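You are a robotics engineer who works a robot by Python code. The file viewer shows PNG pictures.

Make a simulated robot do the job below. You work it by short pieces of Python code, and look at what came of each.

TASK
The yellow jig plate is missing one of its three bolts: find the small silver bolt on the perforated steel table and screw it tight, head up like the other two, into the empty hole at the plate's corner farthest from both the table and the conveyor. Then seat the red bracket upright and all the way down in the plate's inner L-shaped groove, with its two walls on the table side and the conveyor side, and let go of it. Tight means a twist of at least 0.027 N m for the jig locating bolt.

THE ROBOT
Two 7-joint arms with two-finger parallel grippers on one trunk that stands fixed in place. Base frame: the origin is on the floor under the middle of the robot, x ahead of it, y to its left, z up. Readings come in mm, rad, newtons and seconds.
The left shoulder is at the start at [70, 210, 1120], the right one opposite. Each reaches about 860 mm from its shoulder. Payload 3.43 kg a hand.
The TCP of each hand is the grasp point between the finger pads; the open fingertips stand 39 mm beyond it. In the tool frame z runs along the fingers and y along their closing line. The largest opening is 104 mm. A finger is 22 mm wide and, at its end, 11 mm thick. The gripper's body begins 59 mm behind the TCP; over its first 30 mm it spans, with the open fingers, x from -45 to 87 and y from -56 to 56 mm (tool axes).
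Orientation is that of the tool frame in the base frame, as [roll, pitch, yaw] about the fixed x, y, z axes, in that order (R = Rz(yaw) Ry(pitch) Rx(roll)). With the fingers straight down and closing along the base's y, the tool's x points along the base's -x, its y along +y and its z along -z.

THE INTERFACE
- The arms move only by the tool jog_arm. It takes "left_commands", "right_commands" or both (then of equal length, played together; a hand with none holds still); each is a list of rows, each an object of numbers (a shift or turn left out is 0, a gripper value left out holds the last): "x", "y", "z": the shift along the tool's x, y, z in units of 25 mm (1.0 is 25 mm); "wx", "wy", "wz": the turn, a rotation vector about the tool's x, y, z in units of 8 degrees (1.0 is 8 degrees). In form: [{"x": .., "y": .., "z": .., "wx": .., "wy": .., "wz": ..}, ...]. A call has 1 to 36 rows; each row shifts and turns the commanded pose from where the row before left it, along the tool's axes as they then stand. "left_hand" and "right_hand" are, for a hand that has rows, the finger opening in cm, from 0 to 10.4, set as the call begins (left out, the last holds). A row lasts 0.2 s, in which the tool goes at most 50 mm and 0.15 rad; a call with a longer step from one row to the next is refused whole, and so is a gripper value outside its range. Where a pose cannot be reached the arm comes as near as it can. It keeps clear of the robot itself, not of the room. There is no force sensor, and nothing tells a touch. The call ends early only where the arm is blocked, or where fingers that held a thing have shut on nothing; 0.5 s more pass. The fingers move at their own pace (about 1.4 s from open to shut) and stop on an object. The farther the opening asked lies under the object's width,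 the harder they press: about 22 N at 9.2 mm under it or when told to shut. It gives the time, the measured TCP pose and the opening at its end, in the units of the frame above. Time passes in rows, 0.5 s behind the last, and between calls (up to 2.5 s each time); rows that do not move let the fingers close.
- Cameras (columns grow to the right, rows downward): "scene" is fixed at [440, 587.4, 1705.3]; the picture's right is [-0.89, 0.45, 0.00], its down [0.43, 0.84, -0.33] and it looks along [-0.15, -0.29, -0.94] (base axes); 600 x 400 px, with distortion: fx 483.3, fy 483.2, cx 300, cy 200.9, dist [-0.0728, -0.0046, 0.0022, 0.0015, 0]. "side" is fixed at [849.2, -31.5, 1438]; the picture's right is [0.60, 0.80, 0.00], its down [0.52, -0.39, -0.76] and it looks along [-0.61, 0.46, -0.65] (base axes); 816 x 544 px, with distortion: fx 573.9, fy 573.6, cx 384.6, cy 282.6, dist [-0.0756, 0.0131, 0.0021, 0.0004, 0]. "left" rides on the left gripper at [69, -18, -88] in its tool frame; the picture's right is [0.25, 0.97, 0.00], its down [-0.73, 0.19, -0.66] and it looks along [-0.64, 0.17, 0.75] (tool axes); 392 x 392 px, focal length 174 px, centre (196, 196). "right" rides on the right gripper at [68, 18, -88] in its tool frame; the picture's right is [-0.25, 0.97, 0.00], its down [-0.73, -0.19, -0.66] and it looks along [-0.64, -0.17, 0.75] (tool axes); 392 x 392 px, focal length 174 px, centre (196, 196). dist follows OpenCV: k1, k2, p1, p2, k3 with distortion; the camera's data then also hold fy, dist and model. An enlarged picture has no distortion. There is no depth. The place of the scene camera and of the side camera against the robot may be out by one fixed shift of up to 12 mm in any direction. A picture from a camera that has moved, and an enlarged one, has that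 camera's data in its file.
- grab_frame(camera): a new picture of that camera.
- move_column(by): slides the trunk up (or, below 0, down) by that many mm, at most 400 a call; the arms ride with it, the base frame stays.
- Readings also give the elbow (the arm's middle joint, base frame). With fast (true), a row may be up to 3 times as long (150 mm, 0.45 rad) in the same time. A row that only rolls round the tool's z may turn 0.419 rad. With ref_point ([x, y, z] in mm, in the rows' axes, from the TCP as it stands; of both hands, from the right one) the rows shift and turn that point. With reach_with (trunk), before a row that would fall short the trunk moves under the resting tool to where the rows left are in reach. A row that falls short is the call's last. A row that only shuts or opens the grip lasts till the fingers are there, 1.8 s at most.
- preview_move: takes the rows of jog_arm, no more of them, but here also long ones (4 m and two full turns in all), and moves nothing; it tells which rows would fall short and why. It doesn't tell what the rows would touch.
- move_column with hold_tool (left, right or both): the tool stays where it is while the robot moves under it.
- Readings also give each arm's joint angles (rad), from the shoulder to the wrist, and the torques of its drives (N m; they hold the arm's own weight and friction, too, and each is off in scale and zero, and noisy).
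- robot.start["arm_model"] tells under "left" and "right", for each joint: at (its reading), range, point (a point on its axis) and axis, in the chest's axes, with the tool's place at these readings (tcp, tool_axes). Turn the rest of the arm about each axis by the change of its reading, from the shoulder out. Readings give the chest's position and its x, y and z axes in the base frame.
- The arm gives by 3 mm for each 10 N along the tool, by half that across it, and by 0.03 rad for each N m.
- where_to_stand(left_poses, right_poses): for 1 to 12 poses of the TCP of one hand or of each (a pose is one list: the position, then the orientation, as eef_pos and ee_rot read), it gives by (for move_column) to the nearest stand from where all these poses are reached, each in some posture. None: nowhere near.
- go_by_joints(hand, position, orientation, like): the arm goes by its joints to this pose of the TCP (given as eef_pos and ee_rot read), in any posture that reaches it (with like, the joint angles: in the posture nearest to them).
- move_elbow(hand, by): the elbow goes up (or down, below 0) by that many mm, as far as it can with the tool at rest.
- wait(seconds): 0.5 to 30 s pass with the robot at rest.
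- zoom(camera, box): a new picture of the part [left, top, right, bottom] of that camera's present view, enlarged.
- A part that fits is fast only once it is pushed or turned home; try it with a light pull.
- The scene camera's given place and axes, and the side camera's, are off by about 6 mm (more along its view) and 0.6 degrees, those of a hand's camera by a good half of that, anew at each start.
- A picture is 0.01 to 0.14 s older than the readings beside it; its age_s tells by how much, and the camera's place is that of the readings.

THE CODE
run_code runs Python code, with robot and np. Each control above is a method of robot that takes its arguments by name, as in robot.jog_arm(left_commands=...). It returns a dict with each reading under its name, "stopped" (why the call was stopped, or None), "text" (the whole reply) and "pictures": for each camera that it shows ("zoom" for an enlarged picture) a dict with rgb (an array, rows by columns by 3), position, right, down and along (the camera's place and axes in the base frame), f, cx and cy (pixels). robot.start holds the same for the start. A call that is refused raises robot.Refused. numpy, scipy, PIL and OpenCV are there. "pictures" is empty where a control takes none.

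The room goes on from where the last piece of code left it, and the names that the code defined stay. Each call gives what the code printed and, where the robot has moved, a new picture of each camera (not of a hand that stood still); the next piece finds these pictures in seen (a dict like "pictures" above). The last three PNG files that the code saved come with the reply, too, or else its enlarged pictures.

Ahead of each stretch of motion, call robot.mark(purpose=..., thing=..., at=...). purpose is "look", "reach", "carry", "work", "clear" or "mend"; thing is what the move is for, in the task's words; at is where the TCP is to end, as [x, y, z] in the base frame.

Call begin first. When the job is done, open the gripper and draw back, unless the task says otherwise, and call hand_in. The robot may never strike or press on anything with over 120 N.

Request:
begin()

```text
The code runs in /workdir/runs/start0.
time: 0.0
left_eef_pos: [344.1, 435.7, 1103.8]
left_ee_rot: [-3.14, -0.002, 3.141]
left_opening: 104.1
left_joint angles: [0.003, 2.351, 0.183, 1.974, -1.351, 0.773, 2.138]
left_joint torques: [7.38, 11.89, 6.05, -4.6, -0.11, 0.02, -0.09]
left_elbow: [99.2, 455.4, 1373.1]
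right_eef_pos: [508.5, 67.7, 1115.9]
right_ee_rot: [-3.139, -0.001, -3.14]
right_opening: 103.8
right_joint angles: [2.576, -0.267, -2.496, 1.314, -0.407, 1.194, -2.845]
right_joint torques: [15.7, 8.22, 0.31, -7.37, 0.15, -0.03, -0.02]
right_elbow: [272.1, -99.7, 1392.7]
trunk travel left (down, up): [-614.0, 326.0]
chest position: [2.7, 2.0, 1119.0]
chest axes: [[1.0, -0.0002, -0.003], [0.0002, 1.0, -0.0023], [0.003, 0.0023, 1.0]]
at 0 s; pictures: scene, right, left, side
```

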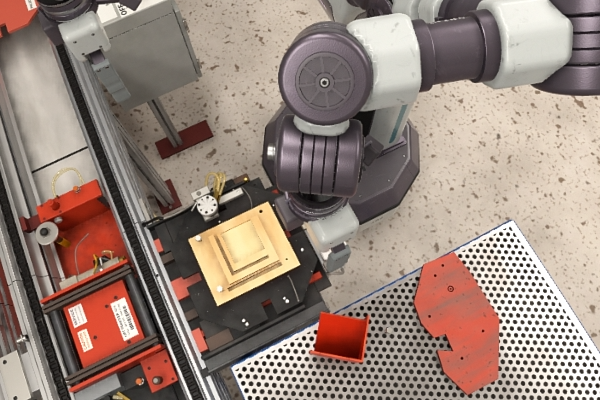

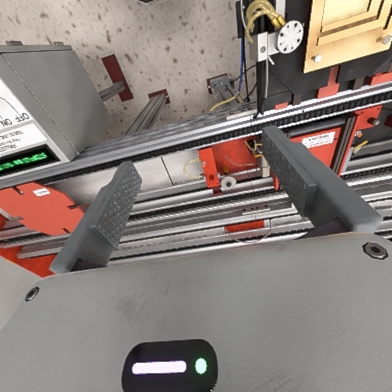

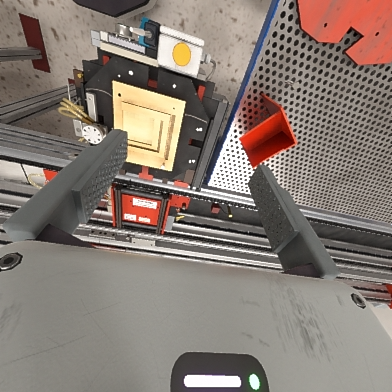

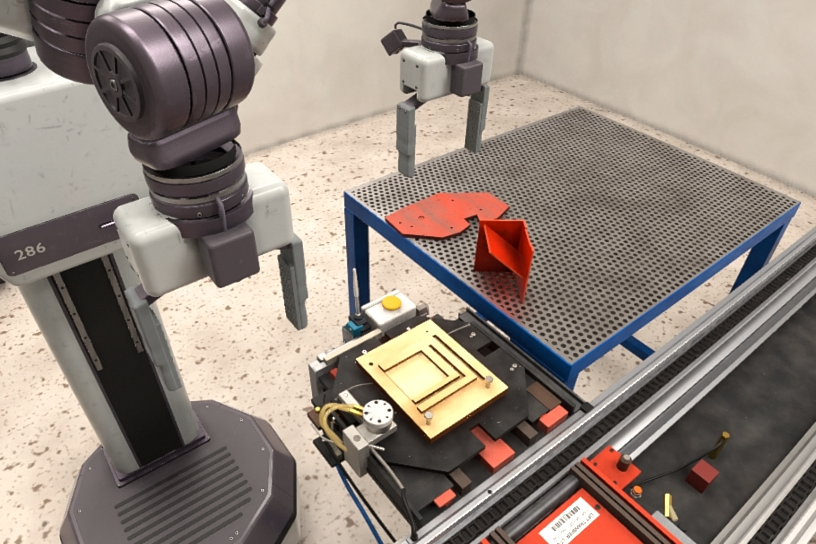

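```python
print(robot.start.keys())
print(robot.start['arm_model'])
for k,v in robot.start['pictures'].items():
    print(k,{a:(b if a!='rgb' else b.shape) for a,b in v.items()})
r=robot.zoom(camera='side',box=[340,300,520,450]); print(r['text'])
r=robot.zoom(camera='scene',box=[180,190,315,315]); print(r['text'])
r=robot.zoom(camera='scene',box=[300,280,420,380]); print(r['text'])
```

```text
dict_keys(['stopped', 'text', 'time', 'left_eef_pos', 'left_ee_rot', 'left_opening', 'left_joint angles', 'left_joint torques', 'left_elbow', 'right_eef_pos', 'right_ee_rot', 'right_opening', 'right_joint angles', 'right_joint torques', 'right_elbow', 'trunk travel left (down, up)', 'chest position', 'chest axes', 'pictures', 'arm_model'])
{'left': {'at': [0.00436, 2.35183, 0.18256, 1.97484, -1.35176, 0.77283, 2.13873], 'range': [[-1.15192, 2.96706], [-0.40143, 2.56563], [-2.56563, 2.56563], [0.03491, 2.51327], [-1.46608, 1.46608], [-2.00713, 2.00713], [-3.00197, 3.00197]], 'point': [[66.7, 136.3, 0.7], [66.7, 207.0, 0.9], [66.1, 282.5, 76.1], [94.6, 454.8, 255.6], [308.2, 384.6, 242.8], [336.9, 429.3, 188.9], [337.2, 429.5, 133.9]], 'axis': [[0.0, -1.0, -0.0023], [1.0, 0.0, 0.0072], [0.0051, -0.7086, -0.7056], [0.1866, 0.6938, -0.6955], [-0.3815, -0.6013, -0.7021], [-0.8432, 0.5377, -0.0023], [-0.005, -0.0035, 1.0]], 'slides': [False, False, False, False, False, False, False], 'tcp': [337.9, 430.0, -10.6], 'tool_axes': [[-1.0, -0.0003, -0.005], [-0.0004, 1.0, 0.0035], [0.005, 0.0035, -1.0]]}, 'right': {'at': [2.57646, -0.26634, -2.4953, 1.31476, -0.40719, 1.19328, -2.84471], 'range': [[-1.15192, 2.96706], [-0.40143, 2.56563], [-2.56563, 2.56563], [0.03491, 2.51327], [-1.46608, 1.46608], [-2.00713, 2.00713], [-3.00197, 3.00197]], 'point': [[66.7, -141.4, 0.1], [66.7, -212.0, 0.0],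 [121.5, -184.2, 87.0], [267.2, -101.6, 273.2], [434.4, 42.1, 227.0], [501.8, 62.8, 199.5], [502.1, 62.9, 144.5]], 'axis': [[0.0, -1.0, -0.0023], [0.8461, 0.0012, -0.533], [0.5142, 0.2613, 0.8169], [-0.6216, 0.7698, 0.145], [0.3478, 0.1054, 0.9316], [-0.2928, 0.9562, 0.0012], [0.0051, 0.0028, -1.0]], 'slides': [False, False, False, False, False, False, False], 'tcp': [502.8, 63.3, 0.0], 'tool_axes': [[-1.0, -0.0003, -0.0051], [-0.0003, 1.0, 0.0028], [0.0051, 0.0028, -1.0]]}}
scene {'position': array([ 440. ,  587.4, 1705.3]), 'right': array([-0.8913,  0.4535,  0.    ]), 'down': array([ 0.4284,  0.8419, -0.3282]), 'along': array([-0.1488, -0.2925, -0.9446]), 'f': 483.3, 'cx': 300.0, 'cy': 200.9, 'fy': 483.2, 'dist': array([-0.0728, -0.0046,  0.0022,  0.0015,  0.    ]), 'model': 'radial', 'age_s': 0.101, 'rgb': (400, 600, 3)}
right {'position': array([ 440.8,   86.3, 1203.6]), 'right': array([ 2.525e-01,  9.676e-01, -9.000e-04]), 'down': array([ 0.7305, -0.1901,  0.656 ]), 'along': array([ 0.6345, -0.1663, -0.7548]), 'f': 173.6, 'cx': 196.0, 'cy': 196.0, 'age_s': 0.091, 'rgb': (392, 392, 3)}
left {'position': array([ 276.4,  415.9, 1192.4]), 'right': array([-0.2526,  0.9676, -0.0022]), 'down': array([0.7299, 0.192 , 0.656 ]), 'along': array([ 0.6351,  0.1642, -0.7548]), 'f': 173.6, 'cx': 196.0, 'cy': 196.0, 'age_s': 0.072, 'rgb': (392, 392, 3)}
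side {'position': array([ 849.2,  -31.5, 1438. ]), 'right': array([0.5976, 0.8018, 0.    ]), 'down': array([ 0.5172, -0.3855, -0.7641]), 'along': array([-0.6126,  0.4567, -0.6451]), 'f': 573.9, 'cx': 384.6, 'cy': 282.6, 'fy': 573.6, 'dist': array([-0.0756,  0.0131,  0.0021,  0.0004,  0.    ]), 'model': 'radial', 'age_s': 0.094, 'rgb': (544, 816, 3)}
3.58 times; it has an f, cx and cy of its own
3.14 times; it has an f, cx and cy of its own
3.88 times; it has an f, cx and cy of its own
at 0 s; pictures: 002_zoom.png, 003_zoom.png, 004_zoom.png
```

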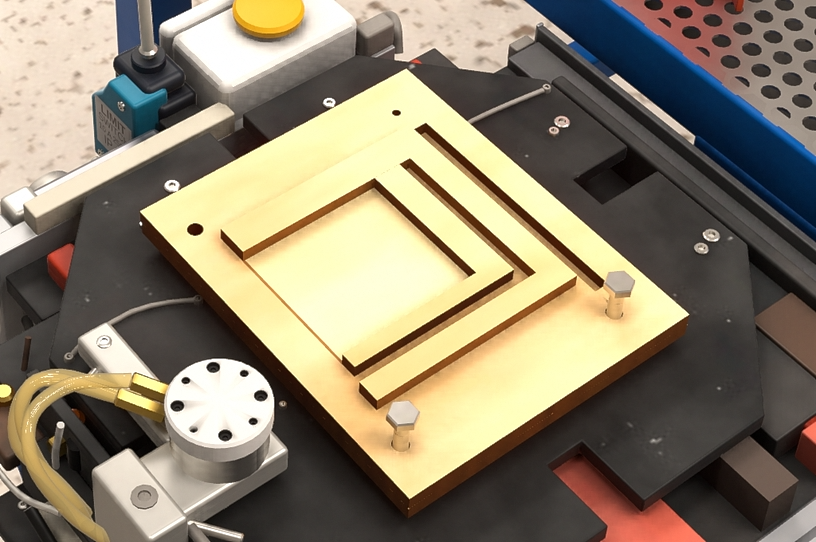

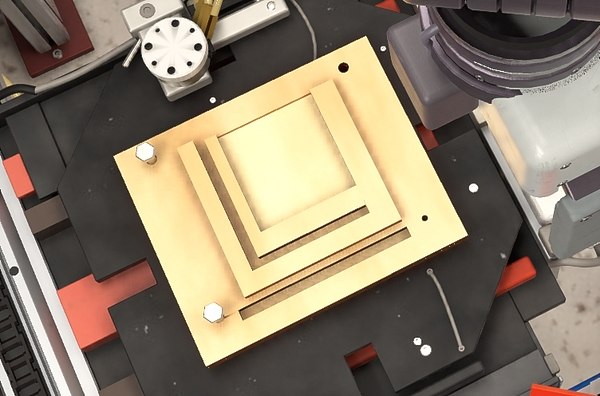

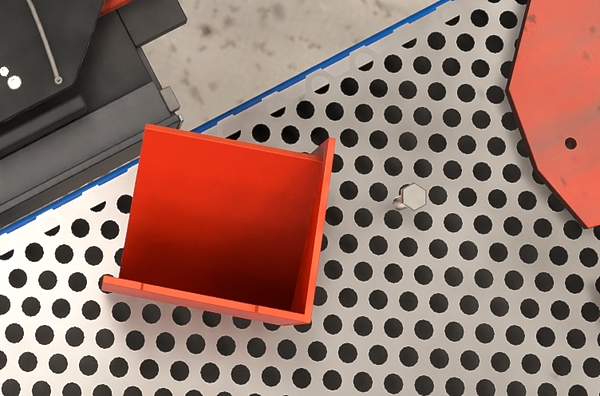

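```python
Z={}
def zm(name,cam,box):
    r=robot.zoom(camera=cam,box=box); Z[name]=r['pictures']['zoom']; print(name,r['text'],{a:(b if a!='rgb' else b.shape) for a,b in Z[name].items()}); return Z[name]
zm('side_br','side',[440,205,560,315])
zm('side_bolt','side',[430,225,490,285])
zm('scene_bolt','scene',[357,311,407,347])
```

```text
side_br 4.88 times; it has an f, cx and cy of its own {'position': array([ 849.2,  -31.5, 1438. ]), 'right': array([0.5976, 0.8018, 0.    ]), 'down': array([ 0.5172, -0.3855, -0.7641]), 'along': array([-0.6126,  0.4567, -0.6451]), 'f': 2802.2, 'cx': -159.2, 'cy': 382.8, 'age_s': 0.094, 'rgb': (542, 816, 3)}
side_bolt 8.98 times; it has an f, cx and cy of its own {'position': array([ 849.2,  -31.5, 1438. ]), 'right': array([0.5976, 0.8018, 0.    ]), 'down': array([ 0.5172, -0.3855, -0.7641]), 'along': array([-0.6126,  0.4567, -0.6451]), 'f': 5153.4, 'cx': -270.9, 'cy': 519.9, 'age_s': 0.094, 'rgb': (542, 816, 3)}
scene_bolt 10.77 times; it has an f, cx and cy of its own {'position': array([ 440. ,  587.4, 1705.3]), 'right': array([-0.8913,  0.4535,  0.    ]), 'down': array([ 0.4284,  0.8419, -0.3282]), 'along': array([-0.1488, -0.2925, -0.9446]), 'f': 5203.7, 'cx': -588.0, 'cy': -1189.2, 'age_s': 0.101, 'rgb': (396, 600, 3)}
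at 0 s; pictures: 005_zoom.png, 006_zoom.png, 007_zoom.png
```

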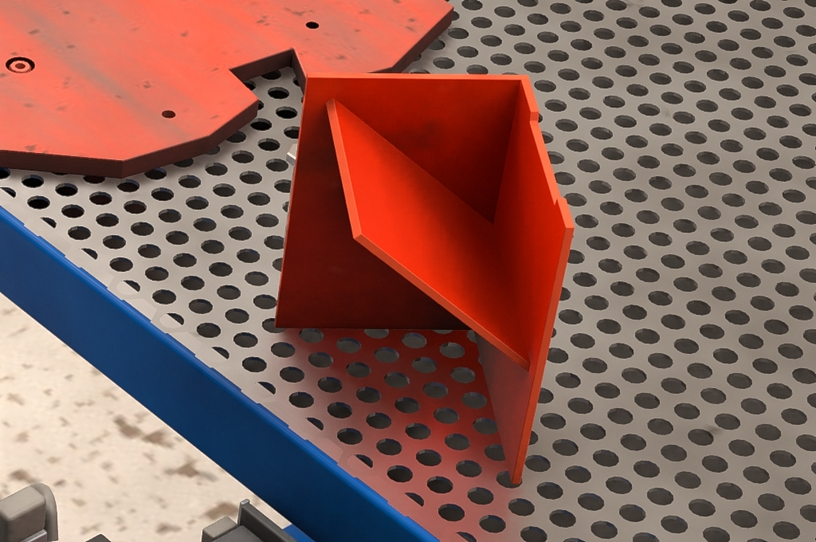

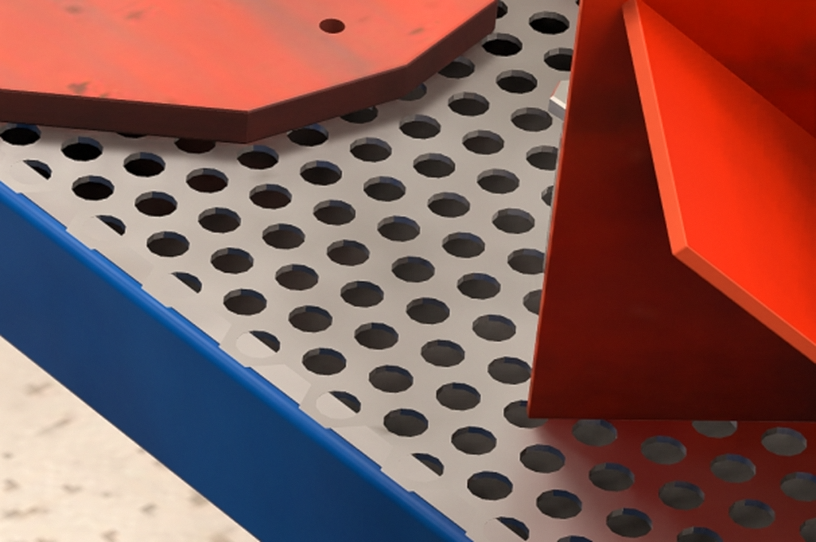

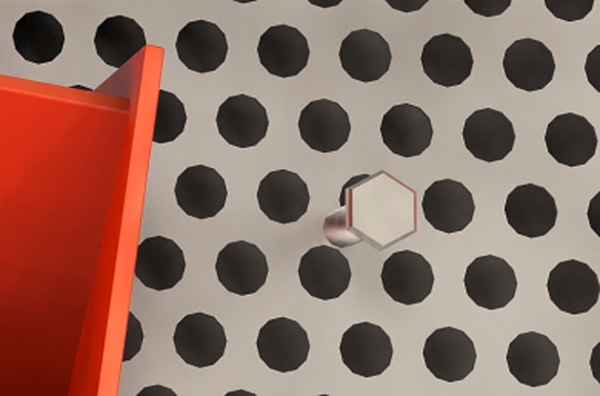

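```python
zm('l_plate','left',[100,75,200,175])
zm('l_br','left',[230,70,330,170])
zm('r_plate','right',[292,0,392,100])
```

```text
l_plate 3.92 times; it has an f, cx and cy of its own {'position': array([ 276.4,  415.9, 1192.4]), 'right': array([-0.2526,  0.9676, -0.0022]), 'down': array([0.7299, 0.192 , 0.656 ]), 'along': array([ 0.6351,  0.1642, -0.7548]), 'f': 680.4, 'cx': 376.3, 'cy': 474.3, 'age_s': 0.072, 'rgb': (392, 392, 3)}
l_br 3.92 times; it has an f, cx and cy of its own {'position': array([ 276.4,  415.9, 1192.4]), 'right': array([-0.2526,  0.9676, -0.0022]), 'down': array([0.7299, 0.192 , 0.656 ]), 'along': array([ 0.6351,  0.1642, -0.7548]), 'f': 680.4, 'cx': -133.3, 'cy': 493.9, 'age_s': 0.072, 'rgb': (392, 392, 3)}
r_plate 3.92 times; it has an f, cx and cy of its own {'position': array([ 440.8,   86.3, 1203.6]), 'right': array([ 2.525e-01,  9.676e-01, -9.000e-04]), 'down': array([ 0.7305, -0.1901,  0.656 ]), 'along': array([ 0.6345, -0.1663, -0.7548]), 'f': 680.4, 'cx': -376.3, 'cy': 768.3, 'age_s': 0.091, 'rgb': (392, 392, 3)}
at 0 s; pictures: 008_zoom.png, 009_zoom.png, 010_zoom.png
```

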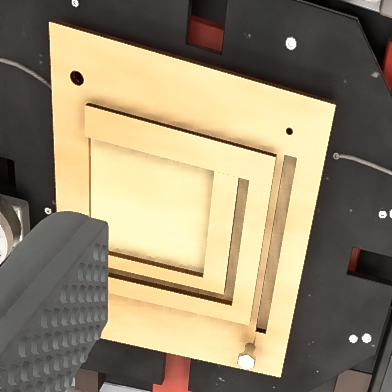

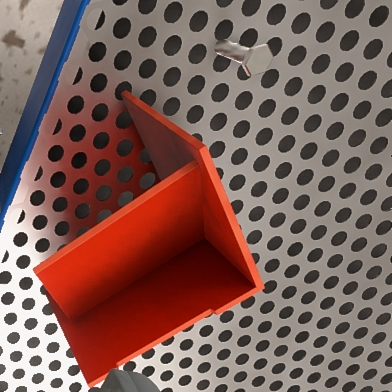

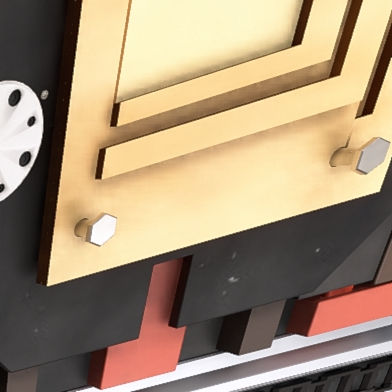

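```python
import cv2
from PIL import Image, ImageDraw
from scipy.spatial.transform import Rotation as Rot
from scipy.optimize import least_squares
def zq(name,cam,box):
    r=robot.zoom(camera=cam,box=box); Z[name]=r['pictures']['zoom']; return Z[name]
zq('side_plate','side',[340,300,520,450]); zq('scene_plate','scene',[180,190,315,315]); zq('scene_br','scene',[300,280,420,380])
def ray(p,u,v):
    if 'dist' in p and p.get('dist') is not None:
        K=np.array([[p['f'],0,p['cx']],[0,p.get('fy',p['f']),p['cy']],[0,0,1]])
        x,y=cv2.undistortPoints(np.array([[[u,v]]],float),K,np.array(p['dist']))[0,0]
    else:
        x,y=(u-p['cx'])/p['f'],(v-p['cy'])/p['f']
    d=np.array(p['along'])+x*np.array(p['right'])+y*np.array(p['down'])
    return np.array(p['position'],float),d/np.linalg.norm(d)
def proj(p,X):
    X=np.asarray(X,float); d=X-p['position']; z=d@p['along']
    return np.stack([p['cx']+p['f']*(d@p['right'])/z,p['cy']+p['f']*(d@p['down'])/z],-1)
def tri(obs):
    A=np.zeros((3,3));b=np.zeros(3);R=[]
    for n,u,v in obs:
        o,d=ray(Z[n] if isinstance(n,str) else n,u,v);M=np.eye(3)-np.outer(d,d);A+=M;b+=M@o;R.append((o,M))
    X=np.linalg.solve(A,b)
    return X,[round(float(np.linalg.norm(M@(X-o))),1) for o,M in R]
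def onz(n,u,v,z):
    o,d=ray(Z[n] if isinstance(n,str) else n,u,v);return o+d*(z-o[2])/d[2]
np.set_printoptions(precision=2,suppress=True,linewidth=150)
F={'hole':[('side_plate',195,229.5),('scene_plate',343.5,67.5),('l_plate',77,78)],
'small':[('side_plate',396,112.5),('scene_plate',424.5,218),('l_plate',289.5,131)],
'cA':[('side_plate',140,212),('scene_plate',367,36),('l_plate',49,22)],
'cB':[('side_plate',409,69),('scene_plate',468,235),('l_plate',336,104)],
'cC':[('side_plate',689,316),('scene_plate',206,366),('l_plate',280,376)],
'cD':[('side_plate',409,501),('scene_plate',114,155),('r_plate',47,286)],
'b1':[('side_plate',620,283),('scene_plate',212.5,312.5),('l_plate',246,361),('r_plate',375,156)],
'b2':[('side_plate',403.5,413),('scene_plate',145,151.5),('r_plate',102,230)],
'bolt':[('scene_bolt',383,209),('l_br',258,61)],
'boltfoot':[('scene_bolt',342,227),('l_br',222,46)],
'brTopCorner':[('side_br',528,74),('scene_br',310,323),('l_br',263,289)],
'brTopA':[('side_br',306,73),('scene_br',334,139),('l_br',206,147)],
'brBotA':[('side_br',276,327),('l_br',123,94)],
'brTopB':[('side_br',574,227),('scene_br',102,290),('l_br',90,388)],
}
for k,o in F.items(): print(k,*tri(o))
```

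```text
hole [381.79 290.99 804.91] [2.2, 5.8, 4.4]
small [379.34 399.05 805.22] [2.4, 6.0, 4.8]
cA [360.21 278.66 804.7 ] [2.2, 6.3, 4.9]
cB [361.12 420.45 804.92] [3.2, 6.3, 5.0]
cC [532.39 419.39 803.06] [3.6, 6.0, 4.6]
cD [530.2  278.16 796.17] [2.8, 3.9, 2.5]
b1 [514.54 395.98 819.7 ] [3.6, 5.5, 4.6, 2.9]
b2 [510.25 291.   815.46] [3.0, 3.3, 2.9]
bolt [278.14 600.17 837.45] [6.6, 6.6]
boltfoot [277.96 600.11 796.78] [6.7, 6.7]
brTopCorner [353.61 622.92 906.83] [3.5, 5.9, 6.5]
brTopA [308.7  564.21 907.45] [2.5, 5.6, 5.7]
brBotA [315.16 559.23 803.88] [1.9, 1.9]
brTopB [420.87 572.58 905.95] [2.5, 5.0, 5.9]
at 0 s; pictures: 011_zoom.png, 012_zoom.png, 013_zoom.png
```

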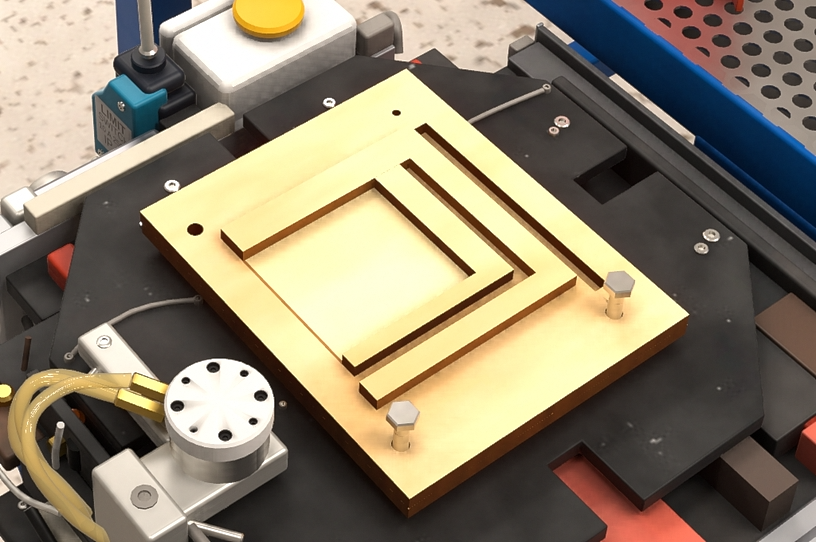

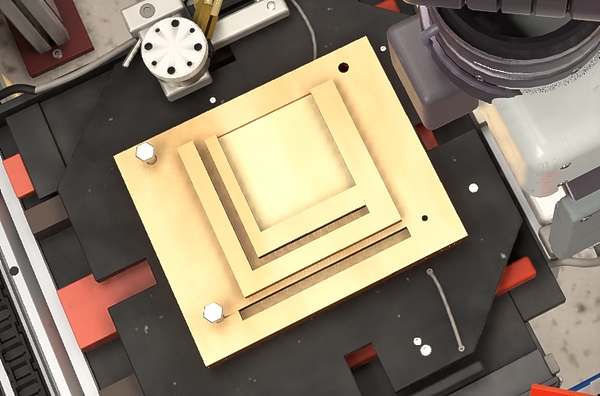

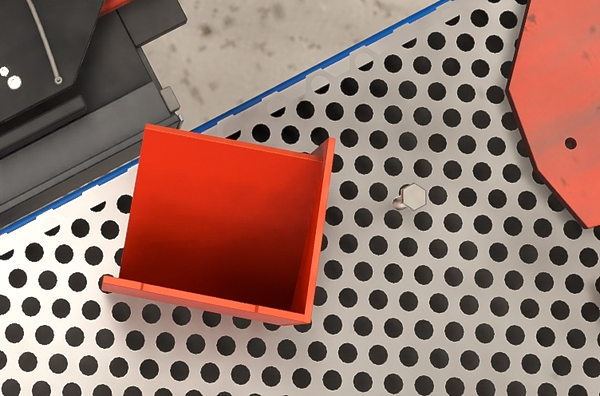

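```python
zq('s1','side',[350,315,480,402]); zq('s2','side',[385,352,515,442]); zq('c1','scene',[195,200,300,270])
for n in ['s1','s2','c1']: print(Z[n]['f'],Z[n]['rgb'].shape)
```

```text
3553.9 (542, 816, 3)
3410.2 (542, 816, 3)
2719.1 (396, 600, 3)
at 0 s; pictures: 014_zoom.png, 015_zoom.png, 016_zoom.png
```

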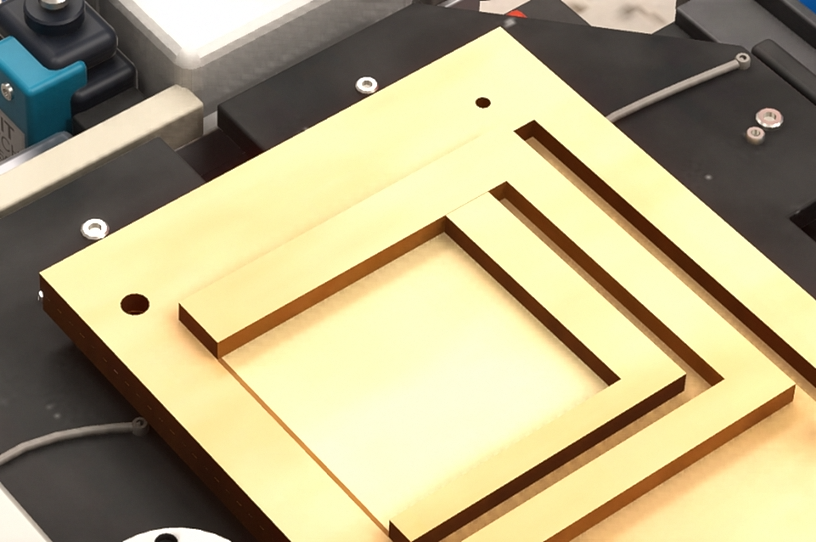

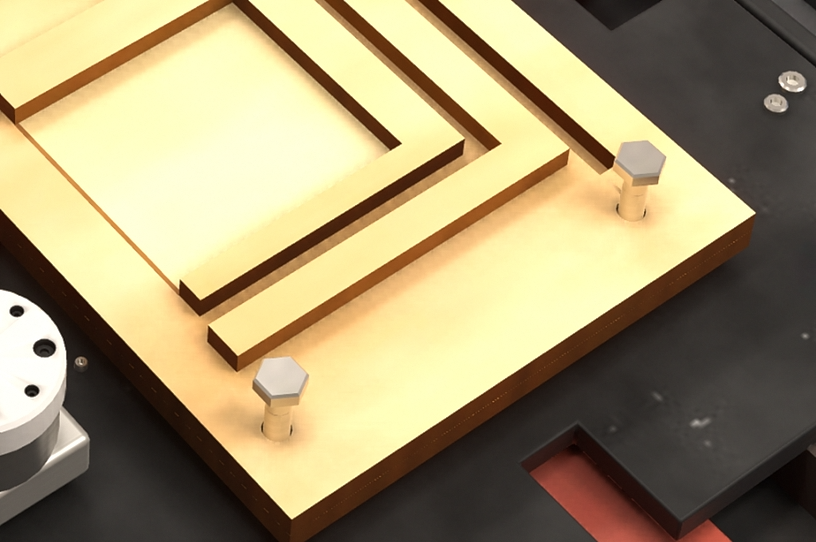

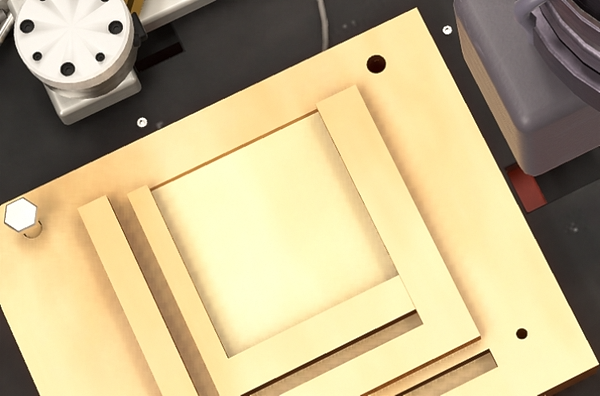

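```python
zq('c2','scene',[190,240,300,312]); zq('sfl','side',[375,95,505,185]); zq('sfr','side',[130,270,330,400])
```

```text
at 0 s; pictures: 017_zoom.png, 018_zoom.png, 019_zoom.png
```

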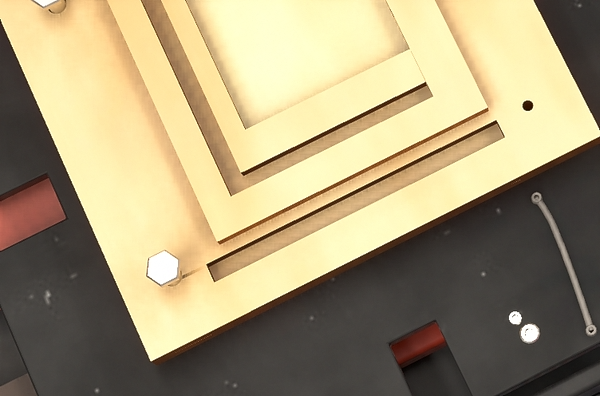

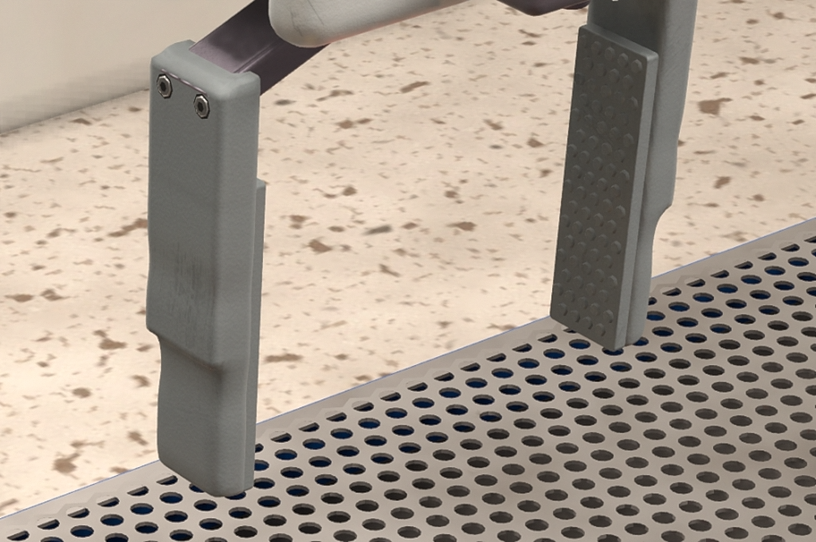

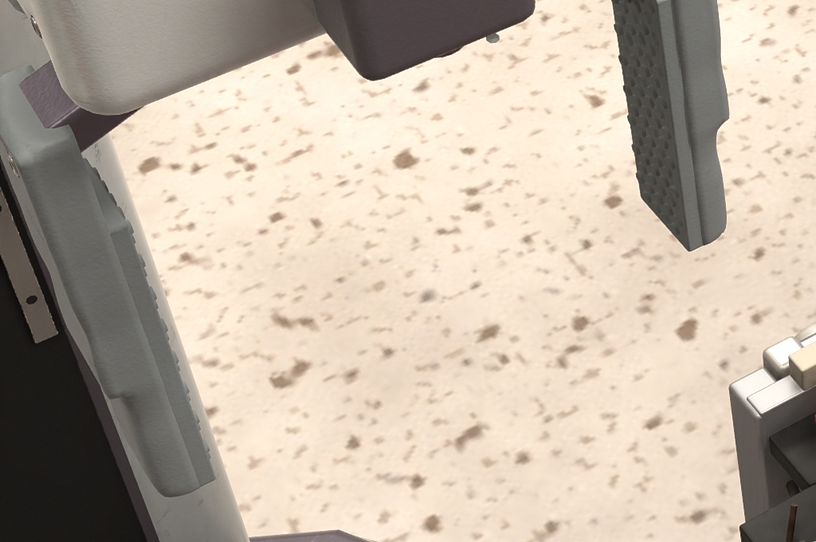

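```python
def Rrpy(r): return Rot.from_euler('xyz',r).as_matrix()
S0=robot.start
# meta: camera name and tool pose for each picture
META={}
def setmeta(n,cam,st=None):
    if cam in('left','right'):
        META[n]=(cam,np.array(st[cam+'_eef_pos'],float),Rrpy(st[cam+'_ee_rot']))
    else: META[n]=(cam,None,None)
for n in Z:
    cam='side' if n.startswith('side') or n in('s1','s2','sfl','sfr') else 'scene' if n.startswith('scene') or n in('c1','c2') else 'left' if n.startswith('l_') else 'right'
    setmeta(n,cam,S0)
CAMS=['side','scene','left','right']
def corr(n,C):
    p=dict(Z[n]); c=C[META[n][0]]
    B=np.stack([p['right'],p['down'],p['along']],1)
    U,_,Vt=np.linalg.svd(B);B=U@Vt
    p['position']=np.array(p['position'])+B@c[:3]
    B2=B@Rot.from_rotvec(np.radians(c[3:6])).as_matrix()
    p['right'],p['down'],p['along']=B2.T
    return p
F={'hole':[('s1',135,304),('c1',376.5,64),('l_plate',77,78)],
'small':[('s1',483,102.5),('c1',522,333.5),('l_plate',289.5,131)],
'cA':[('s1',40,274),('c1',416.5,8),('l_plate',49,22)],
'cB':[('s1',502,26),('scene_plate',468,235),('l_plate',336,104)],
'cC':[('s2',756,212),('c2',152,362),('l_plate',280,376)],
'cD':[('s2',291,519),('scene_plate',114,155),('r_plate',47,286)],
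'b1':[('s2',640.5,158),('c2',162.5,267),('l_plate',246,361),('r_plate',375,156)],
'b2':[('s2',281,378),('c1',20.5,214),('r_plate',102,230)],
'r1':[('s1',179,304),('c1',356,84.5),('l_plate',86,106)],
'r2':[('s1',218,344),('c1',317,103),('l_plate',85,137)],
'r3':[('s1',446,216),('c1',400,274)],
'g1':[('s1',507,181),('c1',424,324),('l_plate',248.5,180)],
'g2':[('s1',724,378),('c2',231,196),('l_plate',233,305),('r_plate',341,74)],
'g3':[('s1',686,375),('c2',242,173),('l_plate',224.5,292),('r_plate',330,59)],
'g4':[('s2',201,301),('c1',148,185),('r_plate',117,126)],
'g5':[('s2',208,329),('c1',106,195),('r_plate',105,149)],
'g6':[('s2',237,357),('c1',78,209),('r_plate',102,179)],
'g7':[('s2',569,148),('c2',219,242)],
'i1':[('s1',621,379),('c2',246,129),('l_plate',203.5,277),('r_plate',302,44)],
'w1':[('s1',366.5,85),('scene_plate',473.5,188),('l_plate',291,43.5)],
'w2':[('s2',792,80),('c2',529.5,333),('l_plate',366.5,338.5)],
'bolt':[('scene_bolt',383,209),('l_br',258,61)],
'boltfoot':[('scene_bolt',342,227),('l_br',222,46)],
'brTopCorner':[('side_br',528,74),('scene_br',310,323),('l_br',263,289)],
'brTopA':[('side_br',306,73),('scene_br',334,139),('l_br',206,147)],
'brBotAin':[('side_br',276,327),('l_br',122,94)],
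'brTopB':[('side_br',574,227),('scene_br',102,290),('l_br',90,388)],
}
KNOWN=[]  # (pic,u,v,X,sigma mm)
def toolpt(st,h,p): return np.array(st[h+'_eef_pos'])+Rrpy(st[h+'_ee_rot'])@np.array(p,float)
KNOWN+=[('sfl',551,318,toolpt(S0,'left',[11,52,39]),2),('sfl',615,350,toolpt(S0,'left',[-11,52,39]),2),
('sfr',640,197,toolpt(S0,'right',[11,52,39]),2),('sfr',690,251,toolpt(S0,'right',[-11,52,39]),2)]
LEVEL=[['hole','small','cA','cB','cC','cD'],['r1','r2','r3','g1','g2','g3','g4','g5','g6','g7','i1'],['b1','b2'],['brTopCorner','brTopA','brTopB']]
VERT=[('bolt','boltfoot')]
def BA(verbose=True):
    global C,P
    names=list(F)
    x0=np.concatenate([np.zeros(24)]+[tri(F[k])[0] for k in names])
    def unpack(x): return {c:x[6*i:6*i+6] for i,c in enumerate(CAMS)},{k:x[24+3*i:27+3*i] for i,k in enumerate(names)}
    def res(x):
        C,P=unpack(x);r=[];cache={}
        def cp(n):
            if n not in cache: cache[n]=corr(n,C)
            return cache[n]
        for k in names:
            for n,u,v in F[k]:
                r+=list((proj(cp(n),P[k])-[u,v])/1.0)
        for n,u,v,X,s in KNOWN:
            p=cp(n); r+=list((proj(p,X)-[u,v])*((X-p['position'])@p['along'])/p['f']/s)
        for c in CAMS:
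            sp,sr=(7,0.45) if c in('side','scene') else (2,0.25)
            r+=list(C[c][:3]/sp)+list(C[c][3:]/sr)
        for L in LEVEL:
            z=np.array([P[k][2] for k in L]); r+=list((z-z.mean())/0.2)
        for a,b in VERT: r+=list((P[a]-P[b])[:2]/0.3)
        return np.array(r)
    s=least_squares(res,x0,loss='soft_l1'); C,P=unpack(s.x)
    if verbose:
        for c in CAMS: print(c,C[c])
        for k in names: print(k,P[k],[np.round(proj(corr(n,C),P[k])-[u,v],1).tolist() for n,u,v in F[k]])
        for n,u,v,X,s_ in KNOWN: print(n,proj(corr(n,C),X)-[u,v])
BA()
```

```text
side [-1.2   4.47  8.5  -0.06 -0.03  0.  ]
scene [ 3.24 -1.61  5.77 -0.2  -0.79  0.26]
left [ 0.29 -1.24 -1.04  0.06  0.15  0.09]
right [-0.54  3.12 -0.15 -0.06  0.02  0.07]
hole [384.79 288.26 800.17] [[0.3, 0.5], [0.5, -0.4], [0.1, -0.1]]
small [382.27 396.6  800.09] [[0.1, -0.1], [0.1, -0.2], [-0.1, 0.3]]
cA [363.53 275.83 800.1 ] [[0.2, 0.0], [0.1, -0.8], [0.3, 0.1]]
cB [363.97 417.99 800.08] [[-0.6, -0.2], [0.0, 0.3], [0.2, 1.6]]
cC [535.15 417.31 800.09] [[0.3, -0.0], [0.0, -1.0], [0.8, 0.4]]
cD [534.5  275.11 800.16] [[-0.1, 0.2], [0.3, 0.5], [-0.1, -0.2]]
b1 [517.24 394.06 818.87] [[-0.1, -0.0], [0.5, 0.1], [0.0, 0.5], [-0.3, 0.2]]
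b2 [514.91 287.51 818.84] [[-0.3, 0.0], [0.2, 0.0], [0.5, 0.6]]
r1 [394.9  293.72 805.78] [[0.3, 0.0], [-0.1, 0.4], [-0.9, -0.9]]
r2 [410.  293.6 805.8] [[-0.3, -0.1], [-0.9, 0.7], [0.4, -1.1]]
r3 [410.37 361.07 805.78] [[-0.5, -0.0], [-0.2, 0.8]]
g1 [410.46 380.04 805.83] [[-0.4, 0.4], [0.0, 0.2], [1.1, 0.0]]
g2 [487.27 379.82 805.84] [[0.2, 0.8], [1.5, -0.0], [-0.6, -0.2], [0.3, 0.1]]
g3 [481.1  373.8  805.65] [[0.1, -0.2], [-0.4, -0.5], [-0.7, 1.4], [0.4, -0.3]]
g4 [480.58 293.43 805.76] [[-0.7, -0.3], [-19.6, 9.0], [-0.1, -0.6]]
g5 [487.56 290.04 805.68] [[0.1, -0.8], [-0.3, -0.4], [-0.0, 0.5]]
g6 [497.72 290.3  805.78] [[0.8, -0.1], [0.6, -0.6], [-0.8, 0.1]]
g7 [497.86 391.92 805.73] [[0.3, -0.2], [-0.1, -0.6]]
i1 [473.39 360.83 805.84] [[-0.0, 0.5], [0.3, 0.3], [-0.0, -0.0], [-0.0, -0.2]]
w1 [345.81 389.29 781.43] [[0.3, 0.1], [0.0, -0.7], [0.0, -0.2]]
w2 [501.32 468.62 781.24] [[-0.9, -0.4], [-217.0, 124.6], [0.1, -1.9]]
bolt [281.57 597.97 837.93] [[-0.4, 0.1], [0.6, -0.3]]
boltfoot [281.63 597.99 796.39] [[0.2, -0.1], [-0.4, 0.1]]
brTopCorner [355.67 620.69 902.57] [[-0.5, 0.4], [-0.5, 0.5], [0.5, -0.1]]
brTopA [310.72 562.15 902.54] [[0.3, -0.2], [0.7, 0.1], [-1.2, -0.1]]
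brBotAin [312.74 561.23 794.73] [[0.2, -0.1], [-0.2, -0.3]]
brTopB [422.81 569.49 902.5 ] [[1.1, -0.0], [1.0, -6.0], [-0.2, 0.5]]
sfl [-3.42 -4.42]
sfl [-1.97 -0.54]
sfr [-0.42  0.31]
sfr [-0.25  2.74]
at 0 s; pictures: none, as the robot has not moved
```

```python
F['g4'][1]=('c1',128,193); F['w2']=F['w2'][1:]; F['brTopB']=[F['brTopB'][0],F['brTopB'][2]]
BA(False)
def onzc(n,u,v,z): return onz(corr(n,C),u,v,z)
hx=[(383,169),(417,189),(417,230),(382,250),(347,229),(347,189)]
H=np.array([onzc('scene_bolt',u,v,837) for u,v in hx]);c=H.mean(0)
print(c,np.linalg.norm(H-c,axis=1),np.degrees(np.arctan2(*(H-c)[:,[1,0]].T))%60)
ST=robot.start
def Rdown(yawdeg): # fingers down, closing line at 90+yaw deg
    return Rot.from_euler('z',yawdeg,degrees=True).as_matrix()@np.diag([-1.,1,-1])
def cur(st=None):
    st=st or ST; return np.array(st['left_eef_pos'],float),Rrpy(st['left_ee_rot'])
def rows_from(poses,p0,R0):
    rows=[]
    for p,R in poses:
        d=R0.T@(np.array(p)-p0)/25; w=np.degrees(Rot.from_matrix(R0.T@R).as_rotvec())/8
        rows.append(dict(zip(['x','y','z','wx','wy','wz'],[round(float(a),5) for a in list(d)+list(w)])))
        p0,R0=np.array(p),R
    return rows
def ease(n,a=0.3):
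    t=np.linspace(0,1,2001);v=np.minimum(1,np.minimum(t,1-t)/a);v=np.sin(v*np.pi/2);s=np.cumsum(v);s=(s-s[0])/(s[-1]-s[0])
    return np.interp(np.arange(1,n+1)/n,t,s)
def bez(ctrl,R0,R1,n,rot=(0,1)):
    from math import comb
    ctrl=np.array(ctrl,float);m=len(ctrl)-1;t=np.linspace(0,1,400)
    B=sum(comb(m,i)*(t**i*(1-t)**(m-i))[:,None]*ctrl[i] for i in range(m+1))
    L=np.r_[0,np.cumsum(np.linalg.norm(np.diff(B,axis=0),axis=1))];L=L/L[-1] if L[-1]>1e-9 else t
    w=Rot.from_matrix(R0.T@R1).as_rotvec();out=[]
    for s in ease(n):
        q=np.clip((s-rot[0])/(rot[1]-rot[0]),0,1)
        if rot!=(0,1): q=q*q*(3-2*q)
        out.append((np.array([np.interp(s,L,B[:,k]) for k in range(3)]),R0@Rot.from_rotvec(w*q).as_matrix()))
    return out
def show(r):
    p,R=cur(r); print('stopped',r['stopped'],'t',r['time'],'pos',p,'tilt/yaw',np.degrees(Rot.from_matrix(R@Rdown(0).T).as_euler('xyz')),'open',r['left_opening'],'\n q',r['left_joint angles'],'\n tau',r['left_joint torques'],'chest',r['chest position'])
def jog(rows,hand=None,**k):
    global ST
    if hand is not None: k['left_hand']=hand
    ST=robot.jog_arm(left_commands=rows,**k); show(ST); return ST
p0,R0=cur()
goal=np.array([281.6,598,930.])
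poses=bez([p0,[281.6,598,1075],goal],R0,Rdown(3),12)
rows=rows_from(poses,p0,R0)
print(np.array([p for p,_ in poses]))
print(robot.preview_move(left_commands=rows)['text'])
def pose6(p,R): return list(map(float,p))+list(map(float,Rot.from_matrix(R).as_euler('xyz')))
print(robot.where_to_stand(left_poses=[pose6([281.6,598,880],Rdown(3)),pose6([385,288,860],Rdown(3)),pose6([385,288,860],Rdown(-150)),pose6([390,590,910],Rdown(-37)),pose6([484,340,915],Rdown(-90))])['text'])
```

```text
[281.75 597.59 837.  ] [6.29 6.58 6.26 6.32 6.56 6.29] [58.36  1.66  2.17 59.34  0.78  2.96]
[[ 341.88  441.46 1102.73]
 [ 335.7   457.51 1099.23]
 [ 326.84  480.53 1092.61]
 [ 317.13  505.73 1082.6 ]
 [ 307.89  529.73 1069.21]
 [ 299.52  551.46 1051.97]
 [ 292.46  569.8  1030.69]
 [ 287.11  583.7  1005.85]
 [ 283.65  592.67  978.74]
 [ 282.05  596.84  953.64]
 [ 281.63  597.92  936.19]
 [ 281.6   598.    930.  ]]
every row is in reach
by: 0.0
at 0 s; pictures: scene, side
```

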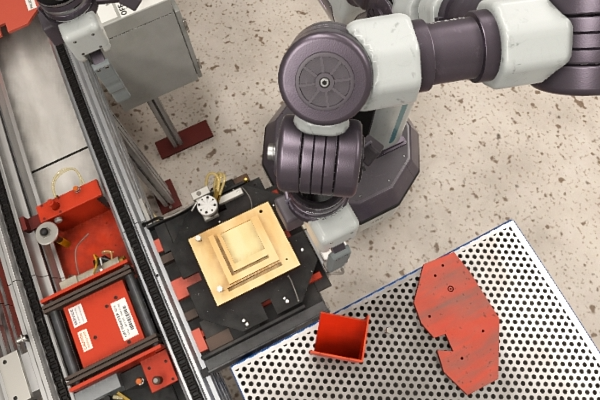

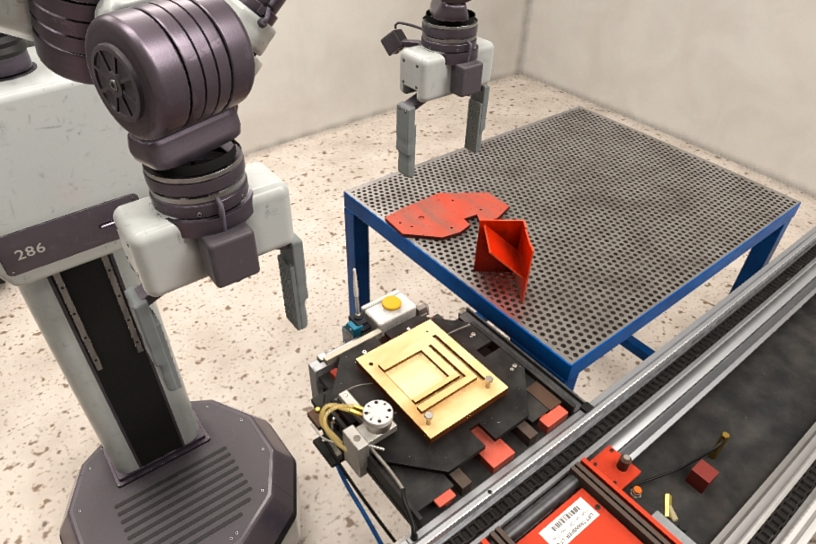

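```python
def zs(name,cam,box):
    r=robot.zoom(camera=cam,box=[int(round(b)) for b in box]); Z[name]=r['pictures']['zoom']; setmeta(name,cam,ST); return Z[name]
zs('l0_bolt','left',[260,50,325,115]); zs('l0_br','left',[235,100,305,170]); zs('l0_f1','left',[75,115,140,180]); zs('l0_f2','left',[230,150,295,215]); zs('l0_pl','left',[108,76,188,156])
zs('c_br','scene',[290,305,390,371])
robot.mark(purpose='reach',thing='small silver bolt',at=[281.6,597.8,930])
p0,R0=cur()
poses=bez([p0,[281.6,597.8,1075],[281.6,597.8,930]],R0,Rdown(1),12)
jog(rows_from(poses,p0,R0),hand=2.6)
CMD=poses[-1]
zs('l1_a','left',[130,90,260,220]); zs('s_f1','side',[420,150,550,240]);zs('l1_all','left',[0,0,392,392])
```

```text
stopped None t 3.5 pos [282.1 597.4 933.2] tilt/yaw [ 0.09 -0.17  0.78] open 25.5 
 q [0.209, 2.063, -0.546, 1.806, -1.152, 0.393, 1.723] 
 tau [5.79, 18.37, 6.62, -2.89, -0.21, 0.15, -0.14] chest [3.4, 2.4, 1119.4]
at 4 s; pictures: scene, left, side, 030_zoom.png, 031_zoom.png, 032_zoom.png
```

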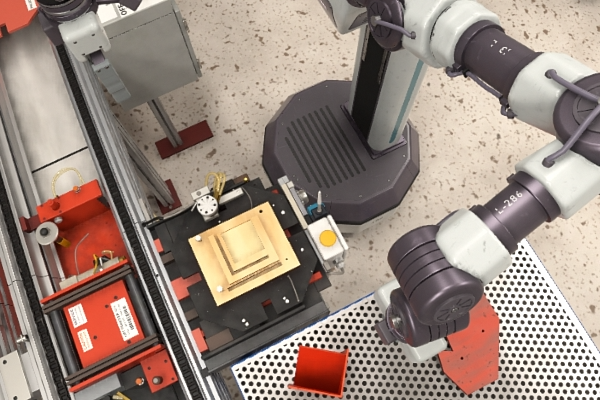

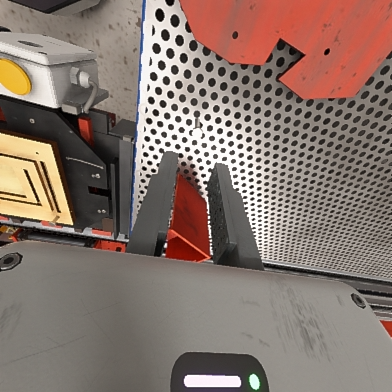

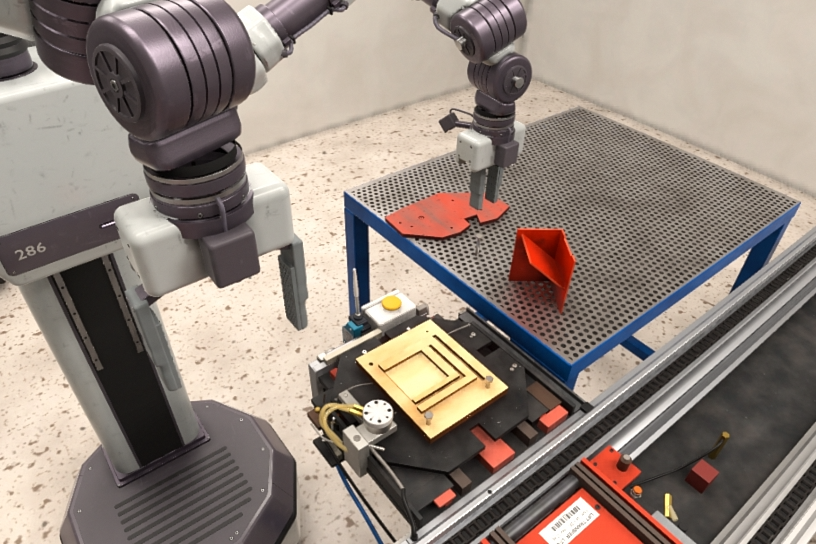

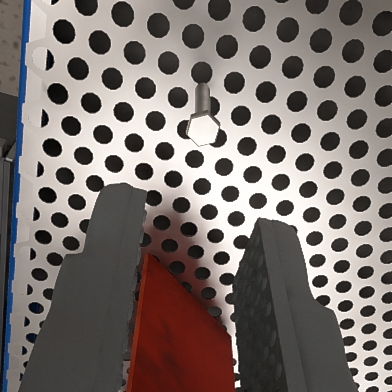

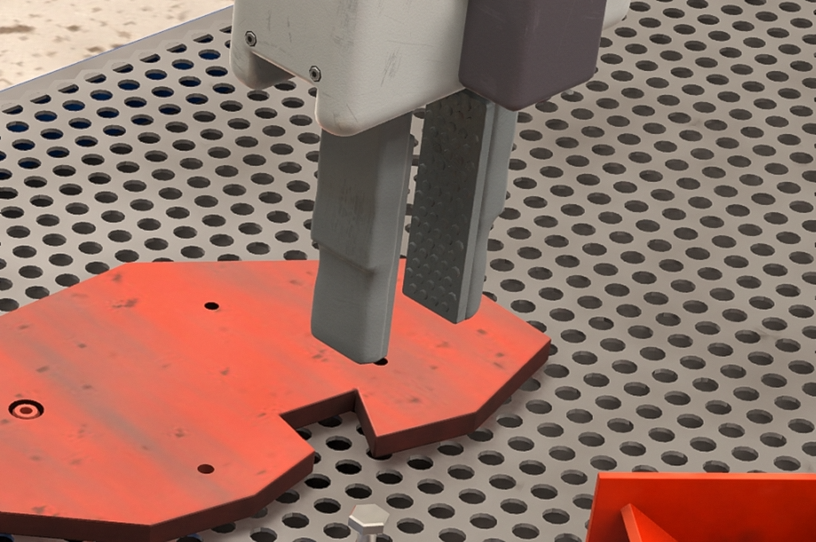

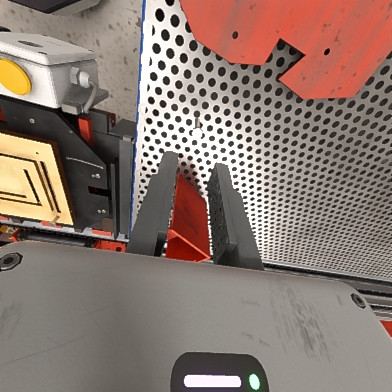

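```python
S1=ST
zs('s_bolt1','side',[410,180,550,273]); zs('l1_bolt','left',[162,105,232,175]); zs('s_br1','side',[475,222,610,312])
print(Z['l1_bolt']['position'],Z['l1_a']['position'],seen['left']['position'])
r=robot.grab_frame(camera='left');print(r['text'])
```

```text
[ 215.3  577.8 1019.7] [ 215.3  577.8 1019.7] [ 215.3  577.8 1019.7]
taken
at 4 s; pictures: 034_zoom.png, 035_zoom.png, 036_zoom.png
```

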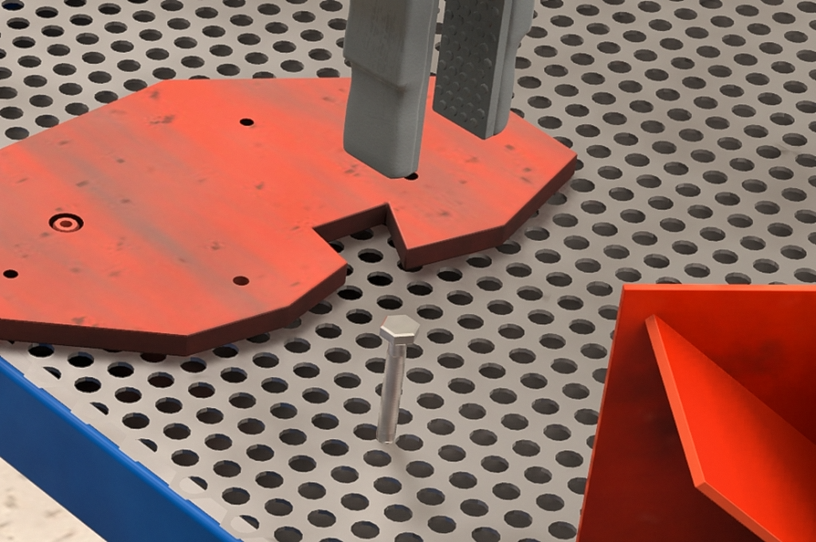

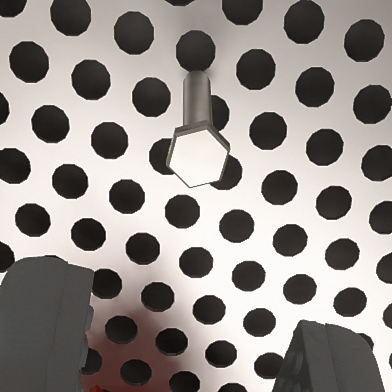

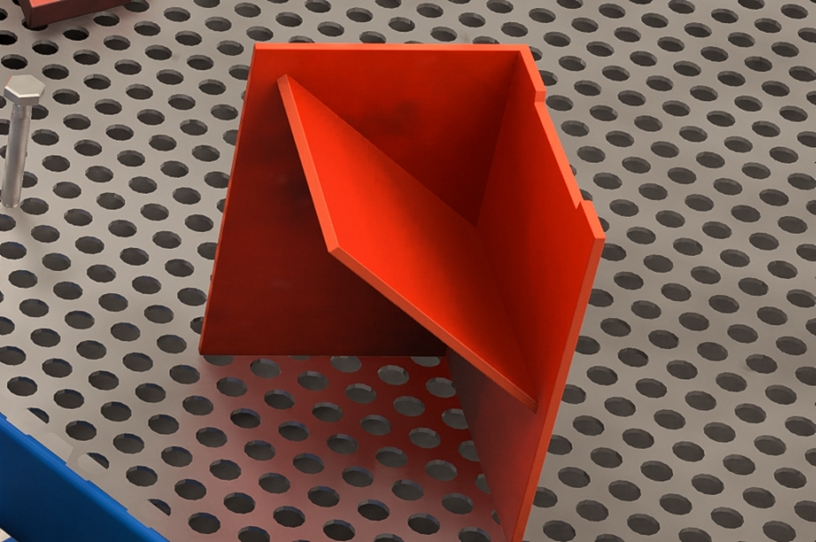

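```python
print({k:v for k,v in r.items() if k!='pictures'})
def camB(p):
    B=np.stack([p['right'],p['down'],p['along']],1);U,_,Vt=np.linalg.svd(B);return U@Vt
pl=S0['pictures']['left'];pt,Rt=cur(S0)
T_R=Rt.T@camB(pl);T_p=Rt.T@(pl['position']-pt);print(T_p,T_R.T)
def tool_of(p):
    R=camB(p)@T_R.T; return np.array(p['position'])-R@T_p,R
def now():
    return tool_of(robot.grab_frame(camera='left')['pictures']['left'])
def eul(R): return np.degrees(Rot.from_matrix(R@Rdown(0).T).as_euler('xyz'))
p,R=tool_of(Z['l1_bolt']);print(p,eul(R))
def holes(n,zt=795.):
    p=corr(n,C);g=cv2.cvtColor(p['rgb'],cv2.COLOR_RGB2GRAY).astype(np.float32)
    g=cv2.GaussianBlur(g,(0,0),0.8)
    bg=cv2.morphologyEx(g,cv2.MORPH_CLOSE,cv2.getStructuringElement(cv2.MORPH_ELLIPSE,(61,61)))
    m=(g<0.6*bg).astype(np.uint8)
    cs,_=cv2.findContours(m,cv2.RETR_EXTERNAL,cv2.CHAIN_APPROX_NONE);out=[]
    for c in cs:
        if len(c)<25 or len(c)>260: continue
        c=c[:,0].astype(float)
        if c.min()<2 or c[:,0].max()>g.shape[1]-3 or c[:,1].max()>g.shape[0]-3: continue
        d=p['along']+((c[:,:1]-p['cx'])*p['right']+(c[:,1:]-p['cy'])*p['down'])/p['f']
        W=(p['position']+d*((zt-p['position'][2])/d[:,2:]))[:,:2]
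        A=np.c_[2*W,np.ones(len(W))];s=np.linalg.lstsq(A,(W**2).sum(1),rcond=None)[0];rr=np.linalg.norm(W-s[:2],axis=1)
        if 3.6<rr.mean()<5 and rr.std()<0.22: out.append((s[0],s[1],rr.mean(),*proj(p,[s[0],s[1],zt])))
    return np.array(out)
HO={n:holes(n) for n in['scene_br','scene_bolt','l0_bolt','l_br','l1_a','l1_bolt','s_bolt1','s_br1']}
for n,h in HO.items(): print(n,len(h),h[:,2].mean() if len(h) else 0)
ref=HO['scene_br']
for n,h in HO.items():
    if not len(h): continue
    D=h[:,None,:2]-ref[None,:,:2];d=np.linalg.norm(D,axis=2);j=d.argmin(1);ok=d.min(1)<5
    if ok.sum(): print(n,ok.sum(),D[np.arange(len(h)),j][ok].mean(0),D[np.arange(len(h)),j][ok].std(0))
for n,u,v in [('s_bolt1',400,326),('l1_bolt',197.5,158)]: print(proj(corr(n,C),P['bolt'])-[u,v])
```

```text
{'stopped': None, 'text': 'taken', 'taken': ''}
[ 67.87 -19.98 -88.43] [[ 0.25  0.97  0.  ]
 [-0.73  0.19 -0.66]
 [-0.64  0.17  0.75]]
[283.07 599.01 931.48] [ 0.11 -0.15  0.9 ]
scene_br 129 4.083529314556037
scene_bolt 25 4.283889565559691
l0_bolt 57 4.115521501374405
l_br 151 3.8696365384307057
l1_a 93 4.021053365597822
l1_bolt 33 4.188710594877031
s_bolt1 158 3.875915973932794
s_br1 126 3.88844806820787
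scene_br 129 [0. 0.] [0. 0.]
scene_bolt 24 [-0.07  0.19] [0.03 0.05]
l0_bolt 50 [-0.04 -0.33] [0.1  0.15]
l_br 50 [-0.14 -0.37] [0.08 0.24]
l1_a 52 [-0.57  1.11] [0.06 0.11]
l1_bolt 22 [-0.51  1.25] [0.03 0.06]
s_bolt1 58 [ 0.81 -0.77] [0.2  0.28]
s_br1 26 [ 0.71 -0.9 ] [0.31 0.3 ]
[-0.94 -0.74]
[-6.68 -1.19]
at 4 s; pictures: none, as the robot has not moved
```

```python
def crops(items,fn='crop.png',r=20,k=6,cols=4):
    ims=[]
    for n,u,v in items:
        im=Image.fromarray(Z[n]['rgb']);u0,v0=int(round(u))-r,int(round(v))-r
        c=im.crop((u0,v0,u0+2*r+1,v0+2*r+1)).resize(((2*r+1)*k,)*2,Image.BICUBIC);d=ImageDraw.Draw(c)
        x,y=(u-u0+.5)*k,(v-v0+.5)*k
        d.ellipse([x-2,y-2,x+2,y+2],outline=(0,255,0));d.text((2,2),f'{n} {u:.1f},{v:.1f}',fill=(0,0,255));ims.append(c)
    s=ims[0].size[0];W=Image.new('RGB',(s*min(cols,len(ims)),s*((len(ims)+cols-1)//cols)))
    for i,c in enumerate(ims): W.paste(c,(s*(i%cols),s*(i//cols)))
    W.save(fn)
crops([('l1_bolt',301,320),('l1_bolt',94,268),('l1_a',237,276),('l1_bolt',197.5,158),('s_bolt1',433,111),('s_bolt1',484,140),('s_bolt1',400,326),('s_bolt1',386,438)],r=32,k=4)
```

```text
at 4 s; pictures: crop.png
```

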